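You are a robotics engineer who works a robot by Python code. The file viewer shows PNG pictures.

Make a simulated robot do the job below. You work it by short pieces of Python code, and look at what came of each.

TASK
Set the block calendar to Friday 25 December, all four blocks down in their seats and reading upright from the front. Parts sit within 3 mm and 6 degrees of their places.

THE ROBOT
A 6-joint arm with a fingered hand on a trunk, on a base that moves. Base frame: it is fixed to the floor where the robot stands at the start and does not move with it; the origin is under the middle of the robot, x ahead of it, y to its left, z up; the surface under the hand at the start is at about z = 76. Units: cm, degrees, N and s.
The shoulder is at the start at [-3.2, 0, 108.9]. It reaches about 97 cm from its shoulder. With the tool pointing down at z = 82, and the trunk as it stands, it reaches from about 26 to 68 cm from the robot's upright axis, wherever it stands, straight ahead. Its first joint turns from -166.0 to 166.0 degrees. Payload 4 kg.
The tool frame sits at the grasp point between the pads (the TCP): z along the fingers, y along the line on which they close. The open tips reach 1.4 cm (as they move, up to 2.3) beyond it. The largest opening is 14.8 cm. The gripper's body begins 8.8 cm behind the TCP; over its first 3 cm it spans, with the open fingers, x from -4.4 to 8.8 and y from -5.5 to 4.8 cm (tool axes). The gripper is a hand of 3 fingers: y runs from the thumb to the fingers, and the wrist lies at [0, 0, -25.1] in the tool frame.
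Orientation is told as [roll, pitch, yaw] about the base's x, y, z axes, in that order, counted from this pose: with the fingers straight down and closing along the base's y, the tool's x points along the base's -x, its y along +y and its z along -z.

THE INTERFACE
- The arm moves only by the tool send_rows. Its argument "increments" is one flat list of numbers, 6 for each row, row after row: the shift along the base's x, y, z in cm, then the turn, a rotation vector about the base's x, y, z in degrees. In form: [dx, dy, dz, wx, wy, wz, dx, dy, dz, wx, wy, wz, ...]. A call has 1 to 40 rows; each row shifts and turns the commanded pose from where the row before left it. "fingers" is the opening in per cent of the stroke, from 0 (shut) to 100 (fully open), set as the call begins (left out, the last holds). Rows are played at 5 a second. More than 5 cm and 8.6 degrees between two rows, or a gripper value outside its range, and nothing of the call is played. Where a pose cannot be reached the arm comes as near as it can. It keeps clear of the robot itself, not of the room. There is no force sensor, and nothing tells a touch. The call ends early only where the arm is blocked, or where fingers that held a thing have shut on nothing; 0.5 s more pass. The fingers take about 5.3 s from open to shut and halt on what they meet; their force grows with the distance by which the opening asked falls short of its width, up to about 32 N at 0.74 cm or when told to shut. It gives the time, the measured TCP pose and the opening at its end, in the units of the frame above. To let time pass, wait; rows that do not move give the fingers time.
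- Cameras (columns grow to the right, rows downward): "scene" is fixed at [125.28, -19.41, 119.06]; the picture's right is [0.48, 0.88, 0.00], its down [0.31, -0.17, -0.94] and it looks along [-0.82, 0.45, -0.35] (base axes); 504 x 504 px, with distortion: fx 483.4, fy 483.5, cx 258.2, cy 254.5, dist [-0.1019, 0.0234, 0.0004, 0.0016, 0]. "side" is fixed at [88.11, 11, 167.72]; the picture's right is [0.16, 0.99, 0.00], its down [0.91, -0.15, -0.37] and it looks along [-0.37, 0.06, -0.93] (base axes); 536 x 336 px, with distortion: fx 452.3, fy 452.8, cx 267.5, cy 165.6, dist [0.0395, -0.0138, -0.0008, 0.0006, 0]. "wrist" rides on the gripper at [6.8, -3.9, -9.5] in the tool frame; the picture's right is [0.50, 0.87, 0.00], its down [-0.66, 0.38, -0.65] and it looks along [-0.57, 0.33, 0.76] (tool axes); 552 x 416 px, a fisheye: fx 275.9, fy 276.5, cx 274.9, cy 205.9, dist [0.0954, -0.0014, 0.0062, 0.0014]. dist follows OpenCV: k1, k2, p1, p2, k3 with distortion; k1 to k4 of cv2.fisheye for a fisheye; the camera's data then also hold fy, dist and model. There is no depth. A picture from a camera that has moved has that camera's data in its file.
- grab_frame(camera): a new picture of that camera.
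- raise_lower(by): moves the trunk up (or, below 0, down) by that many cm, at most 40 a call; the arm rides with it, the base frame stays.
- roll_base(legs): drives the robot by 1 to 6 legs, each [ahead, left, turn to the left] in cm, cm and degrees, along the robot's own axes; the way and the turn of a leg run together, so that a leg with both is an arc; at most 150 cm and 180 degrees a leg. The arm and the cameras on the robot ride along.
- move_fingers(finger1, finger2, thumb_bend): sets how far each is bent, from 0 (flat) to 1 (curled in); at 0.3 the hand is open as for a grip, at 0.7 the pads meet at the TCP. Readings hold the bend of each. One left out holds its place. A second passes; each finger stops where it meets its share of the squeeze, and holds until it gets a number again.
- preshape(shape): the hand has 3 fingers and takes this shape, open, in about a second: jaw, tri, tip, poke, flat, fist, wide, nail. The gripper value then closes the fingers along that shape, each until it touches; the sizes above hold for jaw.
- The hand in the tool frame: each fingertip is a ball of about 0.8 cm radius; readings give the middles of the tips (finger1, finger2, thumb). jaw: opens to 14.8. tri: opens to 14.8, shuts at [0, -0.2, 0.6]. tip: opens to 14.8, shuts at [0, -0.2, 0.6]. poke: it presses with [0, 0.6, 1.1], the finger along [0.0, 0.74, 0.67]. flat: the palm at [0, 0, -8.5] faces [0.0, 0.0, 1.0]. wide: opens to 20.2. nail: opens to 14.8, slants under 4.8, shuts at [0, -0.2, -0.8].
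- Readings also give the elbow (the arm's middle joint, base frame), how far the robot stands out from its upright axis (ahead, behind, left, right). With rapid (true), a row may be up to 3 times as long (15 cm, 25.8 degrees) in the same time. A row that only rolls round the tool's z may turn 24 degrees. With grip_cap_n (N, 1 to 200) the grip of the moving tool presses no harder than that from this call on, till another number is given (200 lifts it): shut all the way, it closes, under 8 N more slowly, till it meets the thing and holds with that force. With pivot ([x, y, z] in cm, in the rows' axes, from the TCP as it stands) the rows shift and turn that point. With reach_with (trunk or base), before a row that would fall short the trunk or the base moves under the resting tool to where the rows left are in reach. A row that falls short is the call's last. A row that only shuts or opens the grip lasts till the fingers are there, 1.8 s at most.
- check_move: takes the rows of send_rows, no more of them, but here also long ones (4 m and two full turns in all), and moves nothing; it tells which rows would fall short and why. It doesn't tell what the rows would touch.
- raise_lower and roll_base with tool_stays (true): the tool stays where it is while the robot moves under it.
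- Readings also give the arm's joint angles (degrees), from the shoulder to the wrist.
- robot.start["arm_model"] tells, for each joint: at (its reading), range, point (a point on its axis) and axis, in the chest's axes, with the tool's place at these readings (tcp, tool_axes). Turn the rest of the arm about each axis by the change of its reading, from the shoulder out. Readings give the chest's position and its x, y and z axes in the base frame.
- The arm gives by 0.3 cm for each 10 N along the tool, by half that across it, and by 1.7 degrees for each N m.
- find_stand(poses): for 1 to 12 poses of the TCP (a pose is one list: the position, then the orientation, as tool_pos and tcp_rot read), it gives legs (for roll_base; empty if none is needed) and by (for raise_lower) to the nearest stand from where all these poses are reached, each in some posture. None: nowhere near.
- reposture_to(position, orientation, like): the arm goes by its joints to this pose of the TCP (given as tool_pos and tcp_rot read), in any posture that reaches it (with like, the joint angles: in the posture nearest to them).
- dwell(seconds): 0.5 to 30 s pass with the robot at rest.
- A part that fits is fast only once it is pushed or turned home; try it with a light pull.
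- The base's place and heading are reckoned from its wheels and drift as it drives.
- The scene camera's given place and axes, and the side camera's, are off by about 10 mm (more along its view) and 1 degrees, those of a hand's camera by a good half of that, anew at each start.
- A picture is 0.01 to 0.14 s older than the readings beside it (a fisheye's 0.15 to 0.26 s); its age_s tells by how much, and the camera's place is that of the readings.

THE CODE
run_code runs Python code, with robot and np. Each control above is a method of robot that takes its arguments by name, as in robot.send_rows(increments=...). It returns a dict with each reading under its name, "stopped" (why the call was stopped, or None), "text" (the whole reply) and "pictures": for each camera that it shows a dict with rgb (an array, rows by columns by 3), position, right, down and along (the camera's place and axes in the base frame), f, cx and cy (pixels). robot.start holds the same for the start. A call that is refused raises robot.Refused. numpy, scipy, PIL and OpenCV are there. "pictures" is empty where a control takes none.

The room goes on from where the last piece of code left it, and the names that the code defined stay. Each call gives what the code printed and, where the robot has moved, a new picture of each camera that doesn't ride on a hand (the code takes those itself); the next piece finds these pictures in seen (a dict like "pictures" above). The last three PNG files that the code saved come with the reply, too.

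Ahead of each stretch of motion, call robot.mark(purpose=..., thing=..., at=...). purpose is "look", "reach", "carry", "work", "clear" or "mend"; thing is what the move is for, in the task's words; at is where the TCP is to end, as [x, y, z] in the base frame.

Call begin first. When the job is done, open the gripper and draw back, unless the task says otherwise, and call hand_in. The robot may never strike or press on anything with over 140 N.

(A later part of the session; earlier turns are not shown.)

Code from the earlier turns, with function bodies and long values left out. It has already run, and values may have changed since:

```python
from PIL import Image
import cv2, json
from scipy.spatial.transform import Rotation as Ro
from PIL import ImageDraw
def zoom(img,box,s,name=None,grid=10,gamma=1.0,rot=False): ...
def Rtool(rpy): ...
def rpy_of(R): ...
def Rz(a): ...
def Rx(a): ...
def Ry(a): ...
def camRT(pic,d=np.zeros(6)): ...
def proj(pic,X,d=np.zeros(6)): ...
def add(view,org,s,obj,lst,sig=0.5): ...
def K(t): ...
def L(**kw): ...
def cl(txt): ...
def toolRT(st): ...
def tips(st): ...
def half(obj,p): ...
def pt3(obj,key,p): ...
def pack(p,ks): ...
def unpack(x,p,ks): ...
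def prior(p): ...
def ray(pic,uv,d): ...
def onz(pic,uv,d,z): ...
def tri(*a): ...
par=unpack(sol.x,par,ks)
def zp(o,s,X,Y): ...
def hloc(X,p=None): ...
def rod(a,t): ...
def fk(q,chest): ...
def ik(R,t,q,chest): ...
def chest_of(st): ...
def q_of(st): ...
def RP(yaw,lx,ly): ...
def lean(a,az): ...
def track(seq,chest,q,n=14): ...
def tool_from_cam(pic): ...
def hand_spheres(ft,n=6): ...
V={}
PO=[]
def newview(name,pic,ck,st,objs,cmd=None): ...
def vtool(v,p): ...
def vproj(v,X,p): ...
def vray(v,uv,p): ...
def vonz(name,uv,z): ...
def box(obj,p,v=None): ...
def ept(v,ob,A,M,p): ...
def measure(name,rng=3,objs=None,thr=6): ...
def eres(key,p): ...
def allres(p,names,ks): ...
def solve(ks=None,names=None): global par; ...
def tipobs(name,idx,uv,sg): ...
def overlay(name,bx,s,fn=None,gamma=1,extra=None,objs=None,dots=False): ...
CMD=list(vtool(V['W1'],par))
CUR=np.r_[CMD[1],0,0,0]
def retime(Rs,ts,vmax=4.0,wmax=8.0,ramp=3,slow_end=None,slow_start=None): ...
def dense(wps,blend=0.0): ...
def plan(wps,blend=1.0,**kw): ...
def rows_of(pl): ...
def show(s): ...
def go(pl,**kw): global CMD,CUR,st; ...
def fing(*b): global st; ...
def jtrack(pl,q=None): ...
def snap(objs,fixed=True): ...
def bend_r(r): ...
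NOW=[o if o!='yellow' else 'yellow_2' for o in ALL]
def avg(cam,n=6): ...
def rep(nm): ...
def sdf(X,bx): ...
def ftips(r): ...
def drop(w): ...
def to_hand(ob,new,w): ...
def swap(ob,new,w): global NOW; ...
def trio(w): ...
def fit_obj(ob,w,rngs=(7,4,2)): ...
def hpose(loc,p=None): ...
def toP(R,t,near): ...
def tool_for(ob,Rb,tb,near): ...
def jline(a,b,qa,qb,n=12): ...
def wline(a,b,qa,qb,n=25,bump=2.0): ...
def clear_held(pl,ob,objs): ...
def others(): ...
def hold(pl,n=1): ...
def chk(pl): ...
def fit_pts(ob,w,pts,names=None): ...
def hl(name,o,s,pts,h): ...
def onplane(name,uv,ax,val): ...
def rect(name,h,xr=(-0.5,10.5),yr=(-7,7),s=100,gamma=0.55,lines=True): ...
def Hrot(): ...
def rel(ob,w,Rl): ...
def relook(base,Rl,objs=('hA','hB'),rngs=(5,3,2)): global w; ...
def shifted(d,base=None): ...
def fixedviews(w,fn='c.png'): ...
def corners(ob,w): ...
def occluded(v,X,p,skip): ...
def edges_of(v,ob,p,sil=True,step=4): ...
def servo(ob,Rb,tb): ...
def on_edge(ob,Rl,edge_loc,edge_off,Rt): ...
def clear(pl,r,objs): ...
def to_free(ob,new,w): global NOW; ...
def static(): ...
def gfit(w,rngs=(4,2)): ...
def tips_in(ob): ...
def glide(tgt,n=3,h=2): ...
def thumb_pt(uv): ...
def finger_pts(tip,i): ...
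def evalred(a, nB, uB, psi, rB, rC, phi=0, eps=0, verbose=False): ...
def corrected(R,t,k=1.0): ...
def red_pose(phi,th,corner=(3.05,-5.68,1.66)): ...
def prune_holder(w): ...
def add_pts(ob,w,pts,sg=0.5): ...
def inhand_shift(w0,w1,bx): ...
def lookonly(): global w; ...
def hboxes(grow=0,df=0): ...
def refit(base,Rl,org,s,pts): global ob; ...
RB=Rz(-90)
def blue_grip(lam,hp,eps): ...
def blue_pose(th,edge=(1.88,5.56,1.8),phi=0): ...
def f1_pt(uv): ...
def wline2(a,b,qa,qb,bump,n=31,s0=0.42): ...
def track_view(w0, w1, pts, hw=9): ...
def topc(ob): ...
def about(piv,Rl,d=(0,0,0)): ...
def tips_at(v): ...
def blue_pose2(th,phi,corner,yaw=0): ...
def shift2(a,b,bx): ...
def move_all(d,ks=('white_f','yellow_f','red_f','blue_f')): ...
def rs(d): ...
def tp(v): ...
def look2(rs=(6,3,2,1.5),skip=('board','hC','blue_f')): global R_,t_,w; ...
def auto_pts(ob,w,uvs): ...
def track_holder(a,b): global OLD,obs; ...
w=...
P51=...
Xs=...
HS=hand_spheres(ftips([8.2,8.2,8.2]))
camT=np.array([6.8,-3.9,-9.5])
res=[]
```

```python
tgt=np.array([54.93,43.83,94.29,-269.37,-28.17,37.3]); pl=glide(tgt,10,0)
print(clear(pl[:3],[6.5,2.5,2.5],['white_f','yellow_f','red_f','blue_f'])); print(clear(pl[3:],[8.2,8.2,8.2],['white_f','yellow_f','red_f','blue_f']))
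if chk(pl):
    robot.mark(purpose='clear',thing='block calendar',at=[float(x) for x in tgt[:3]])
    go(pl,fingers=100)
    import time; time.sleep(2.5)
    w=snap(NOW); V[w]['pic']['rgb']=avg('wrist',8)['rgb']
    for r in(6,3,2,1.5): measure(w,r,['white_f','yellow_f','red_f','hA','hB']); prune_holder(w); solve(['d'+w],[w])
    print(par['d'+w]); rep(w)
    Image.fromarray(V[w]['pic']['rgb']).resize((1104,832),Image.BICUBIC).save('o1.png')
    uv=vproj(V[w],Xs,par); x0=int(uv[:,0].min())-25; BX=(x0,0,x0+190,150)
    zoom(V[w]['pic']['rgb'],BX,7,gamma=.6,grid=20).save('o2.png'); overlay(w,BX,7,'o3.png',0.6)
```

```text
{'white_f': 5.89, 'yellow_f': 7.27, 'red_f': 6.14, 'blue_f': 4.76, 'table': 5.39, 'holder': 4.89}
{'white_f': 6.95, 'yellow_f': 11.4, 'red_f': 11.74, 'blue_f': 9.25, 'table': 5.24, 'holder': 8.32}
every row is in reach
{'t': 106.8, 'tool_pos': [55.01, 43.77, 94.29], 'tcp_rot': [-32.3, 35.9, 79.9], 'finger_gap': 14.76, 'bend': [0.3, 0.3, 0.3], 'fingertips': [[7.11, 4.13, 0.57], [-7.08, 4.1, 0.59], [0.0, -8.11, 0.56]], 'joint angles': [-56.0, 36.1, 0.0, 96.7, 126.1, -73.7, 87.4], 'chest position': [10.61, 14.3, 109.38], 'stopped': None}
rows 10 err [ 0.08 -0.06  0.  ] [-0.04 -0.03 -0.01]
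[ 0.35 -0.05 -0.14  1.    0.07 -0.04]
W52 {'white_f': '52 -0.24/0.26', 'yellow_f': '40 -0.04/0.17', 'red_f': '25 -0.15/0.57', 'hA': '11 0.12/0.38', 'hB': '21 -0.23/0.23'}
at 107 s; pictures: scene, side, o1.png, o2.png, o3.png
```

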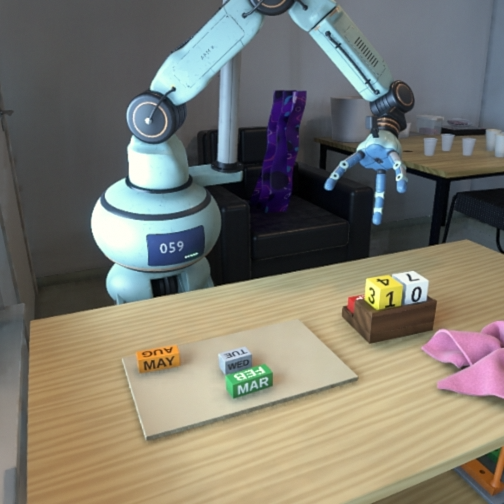

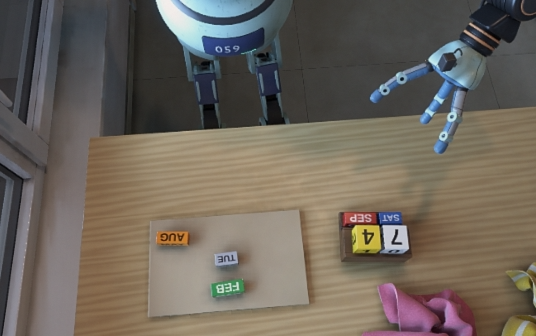

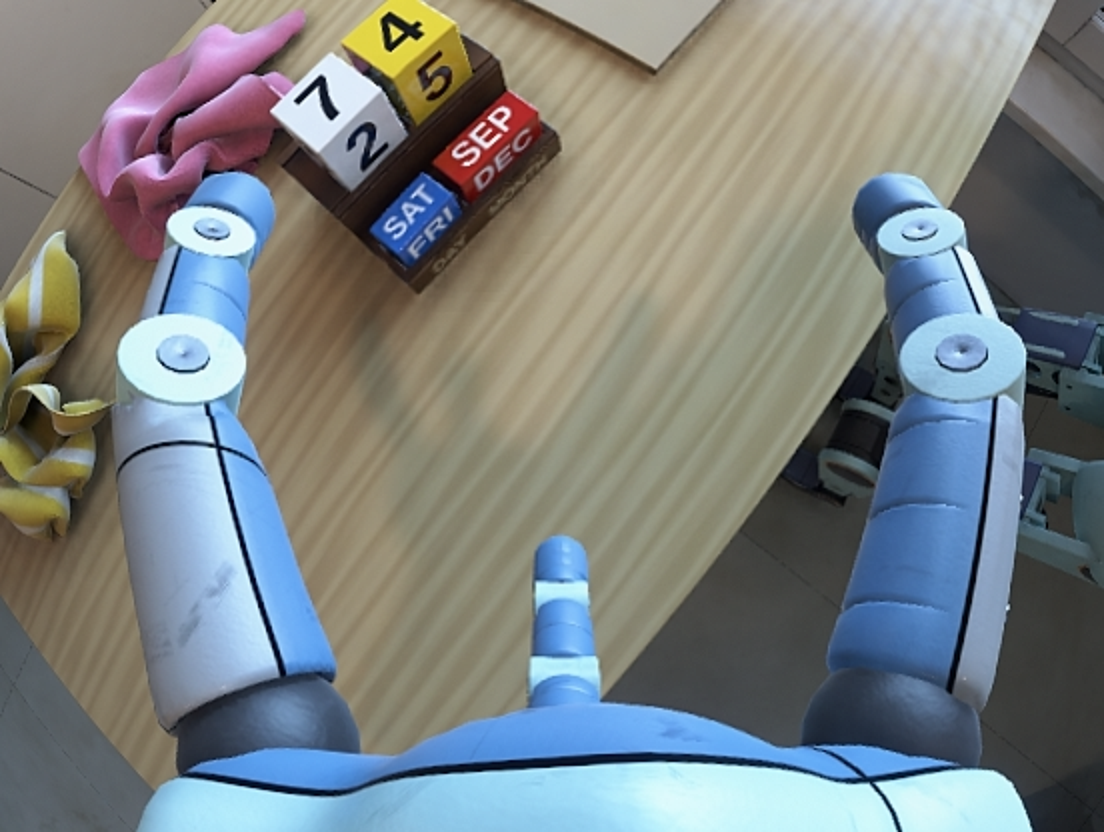

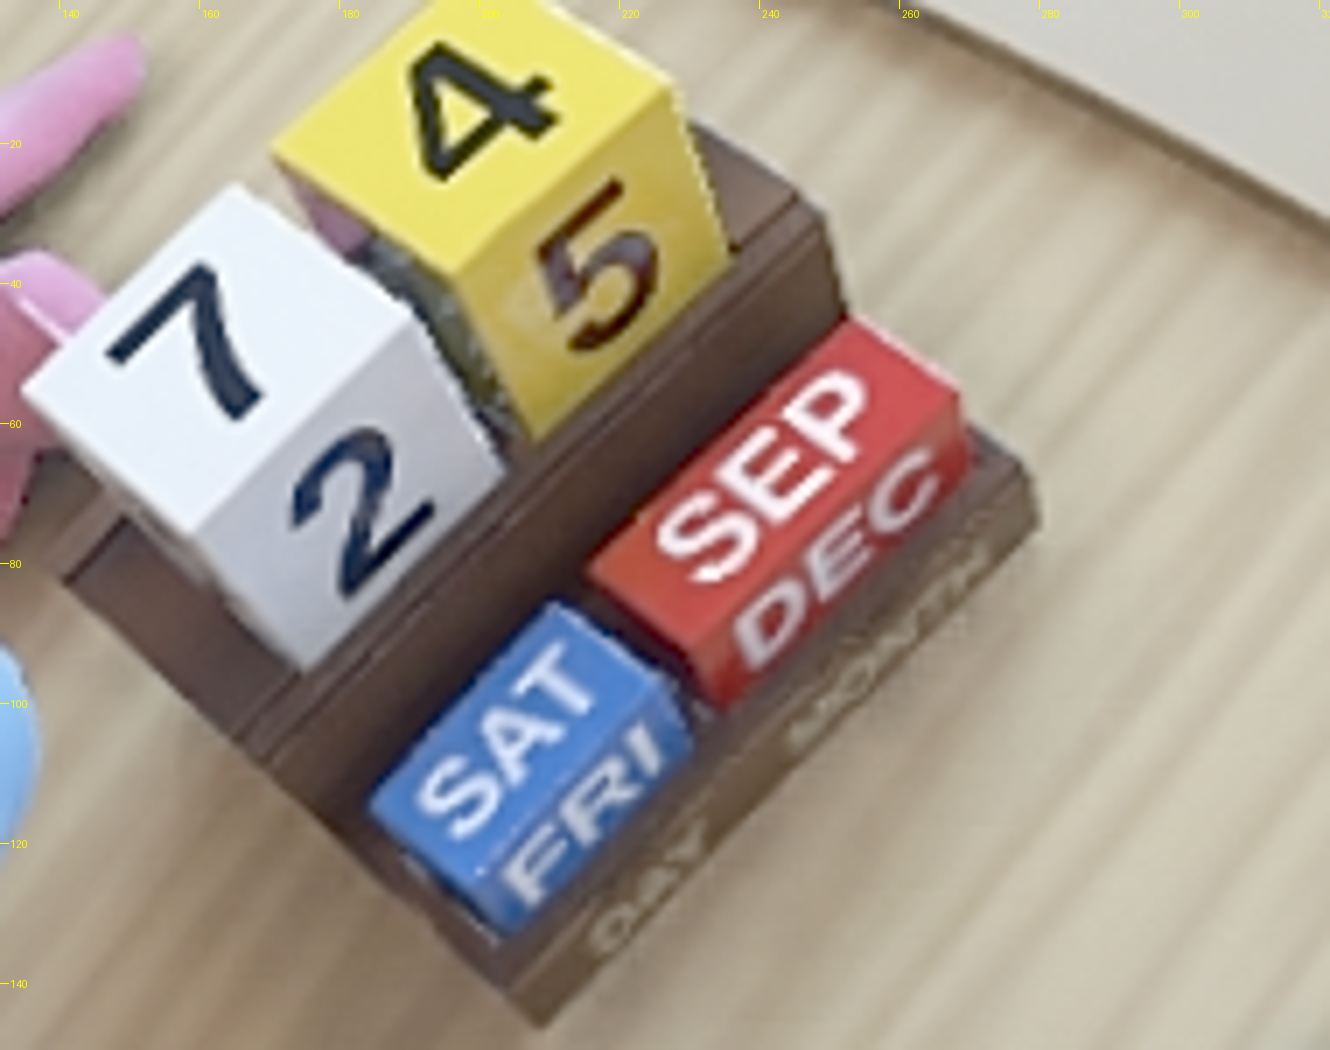

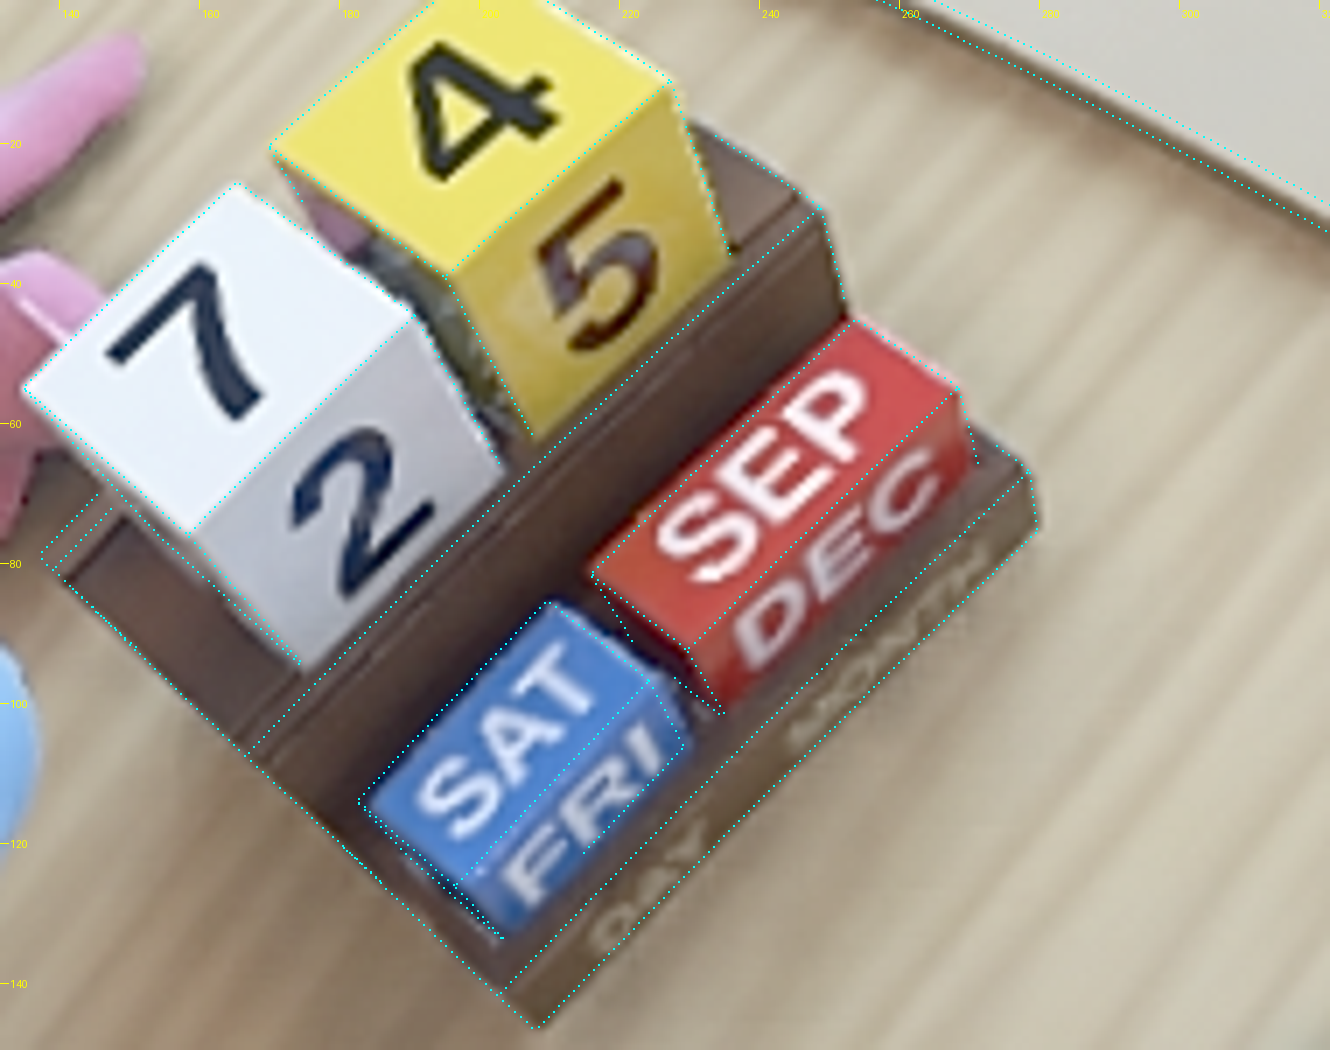

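```python
def front(name,x,zr,s=100,gamma=.55):
    zs=np.arange(zr[1],zr[0],-1/s); ys=np.arange(7,-7,-1/s); Z,Y=np.meshgrid(zs,ys,indexing='ij'); q=par['holder']
    Pw=np.c_[np.full(Z.size,x),Y.ravel(),Z.ravel()]@Rz(q[2]).T+[q[0],q[1],par['zt'][0]]; uv=vproj(V[name],Pw,par).astype(np.float32).reshape(*Z.shape,2)
    a=cv2.remap(V[name]['pic']['rgb'],uv[...,0],uv[...,1],cv2.INTER_CUBIC); im=Image.fromarray((255*(a/255.)**gamma).astype(np.uint8)); d=ImageDraw.Draw(im)
    for z in np.arange(np.ceil(zr[0]),zr[1]):
        d.text((2,(zr[1]-z)*s-5),'%d'%z,fill=(255,0,0))
        for y in range(-6,7): px,py=(7-y)*s,(zr[1]-z)*s; d.line([px-4,py,px+4,py],fill=(0,255,255)); d.line([px,py-4,px,py+4],fill=(0,255,255))
    return im
front(w,0.62,(-0.5,5.5)).save('o1.png'); front(w,4.72,(4.5,10.5)).save('o2.png')
par['blue_f']=np.r_[hpose((1.85,3.33,3.03)),np.degrees(Ro.from_matrix(Hrot()@Rz(2)@RB).as_rotvec())]
names=['W51','W52','S52','D52']
for r in (1.5,1.2,1.0):
    for nm in names: measure(nm,r,['blue_f','red_f','white_f','yellow_f'])
    solve(['blue_f','red_f','white_f','yellow_f'],names)
for o in ['blue_f','red_f','white_f','yellow_f']:
    print(o,hloc(par[o][:3])[0]); print(corners(o,w))
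print('holder',par['holder'])
```

```text
blue_f [1.84 3.26 2.98]
[[0.62 5.37 1.71]
 [0.77 1.02 1.82]
 [2.98 5.45 1.77]
 [3.13 1.1  1.88]]
red_f [ 1.88 -2.57  3.07]
[[ 0.63  0.51  1.97]
 [ 0.64 -5.63  1.91]
 [ 3.    0.51  1.86]
 [ 3.01 -5.62  1.8 ]]
white_f [6.87 2.46 7.24]
[[4.71 0.28 5.03]
 [4.71 4.65 5.03]
 [9.08 0.28 5.07]
 [9.08 4.65 5.08]]
yellow_f [ 6.91 -2.53  7.23]
[[ 4.68 -0.36  5.08]
 [ 4.74 -4.72  5.03]
 [ 9.04 -0.29  5.06]
 [ 9.11 -4.66  5.  ]]
holder [ 66.75  36.1  -11.5 ]
at 107 s; pictures: o1.png, o2.png
```

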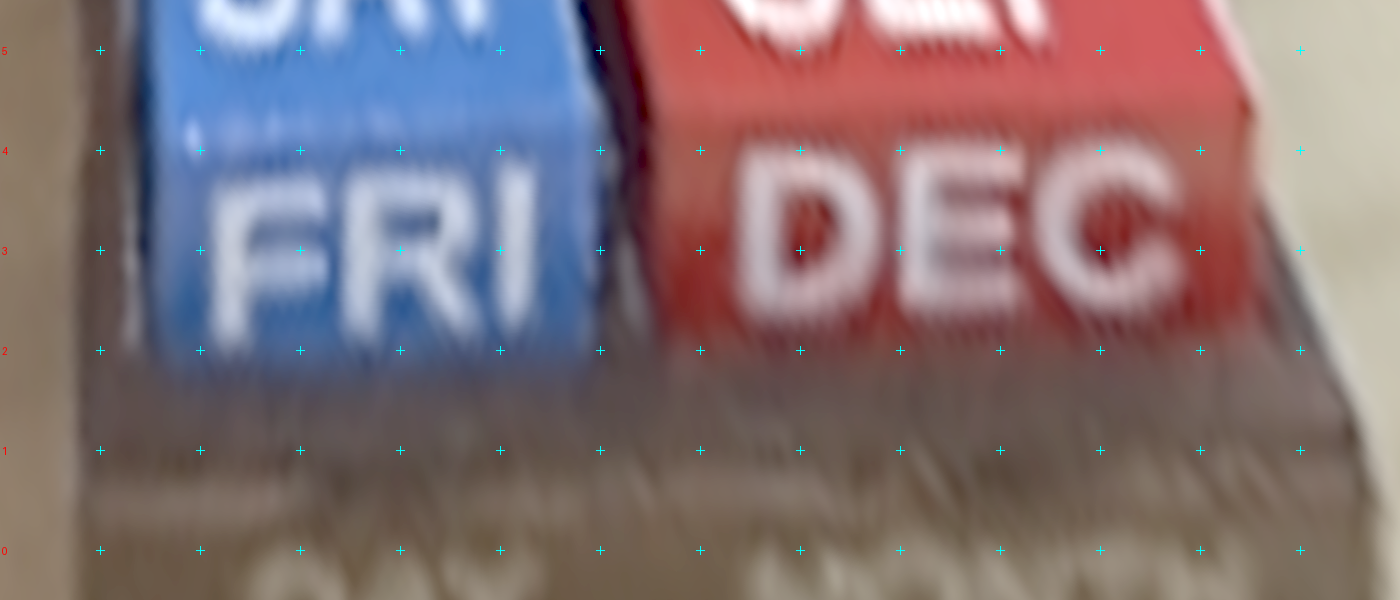

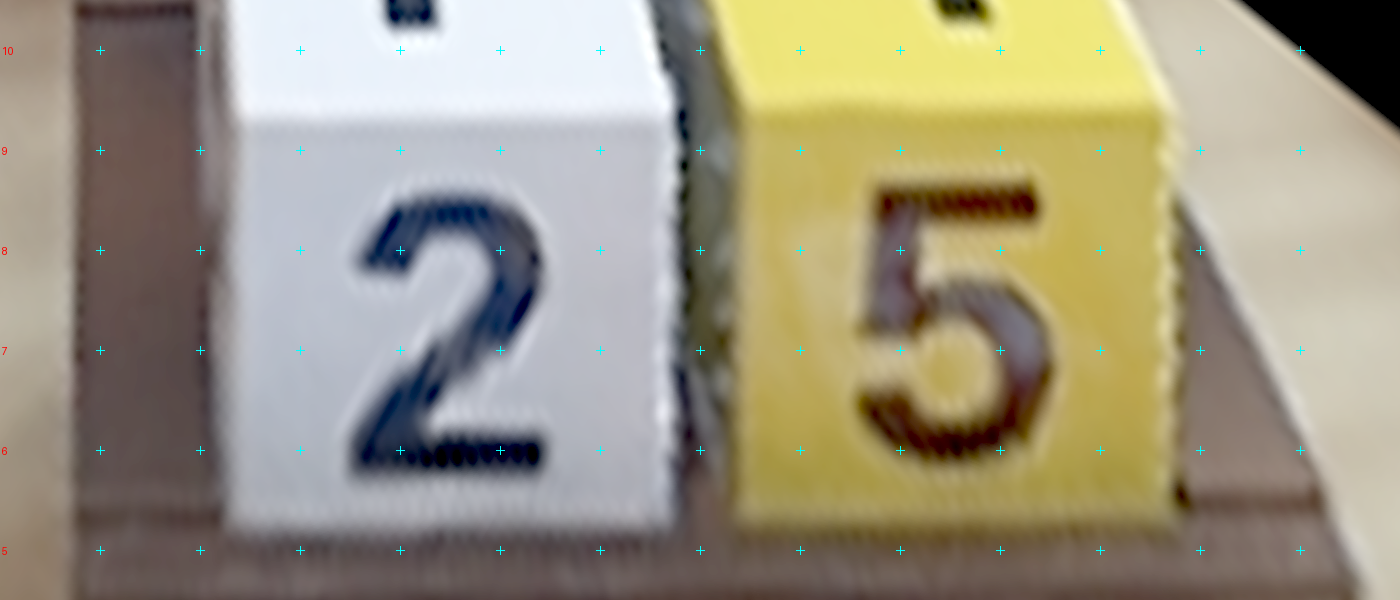

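Request:
hand_in()

```text
Handed in.
```

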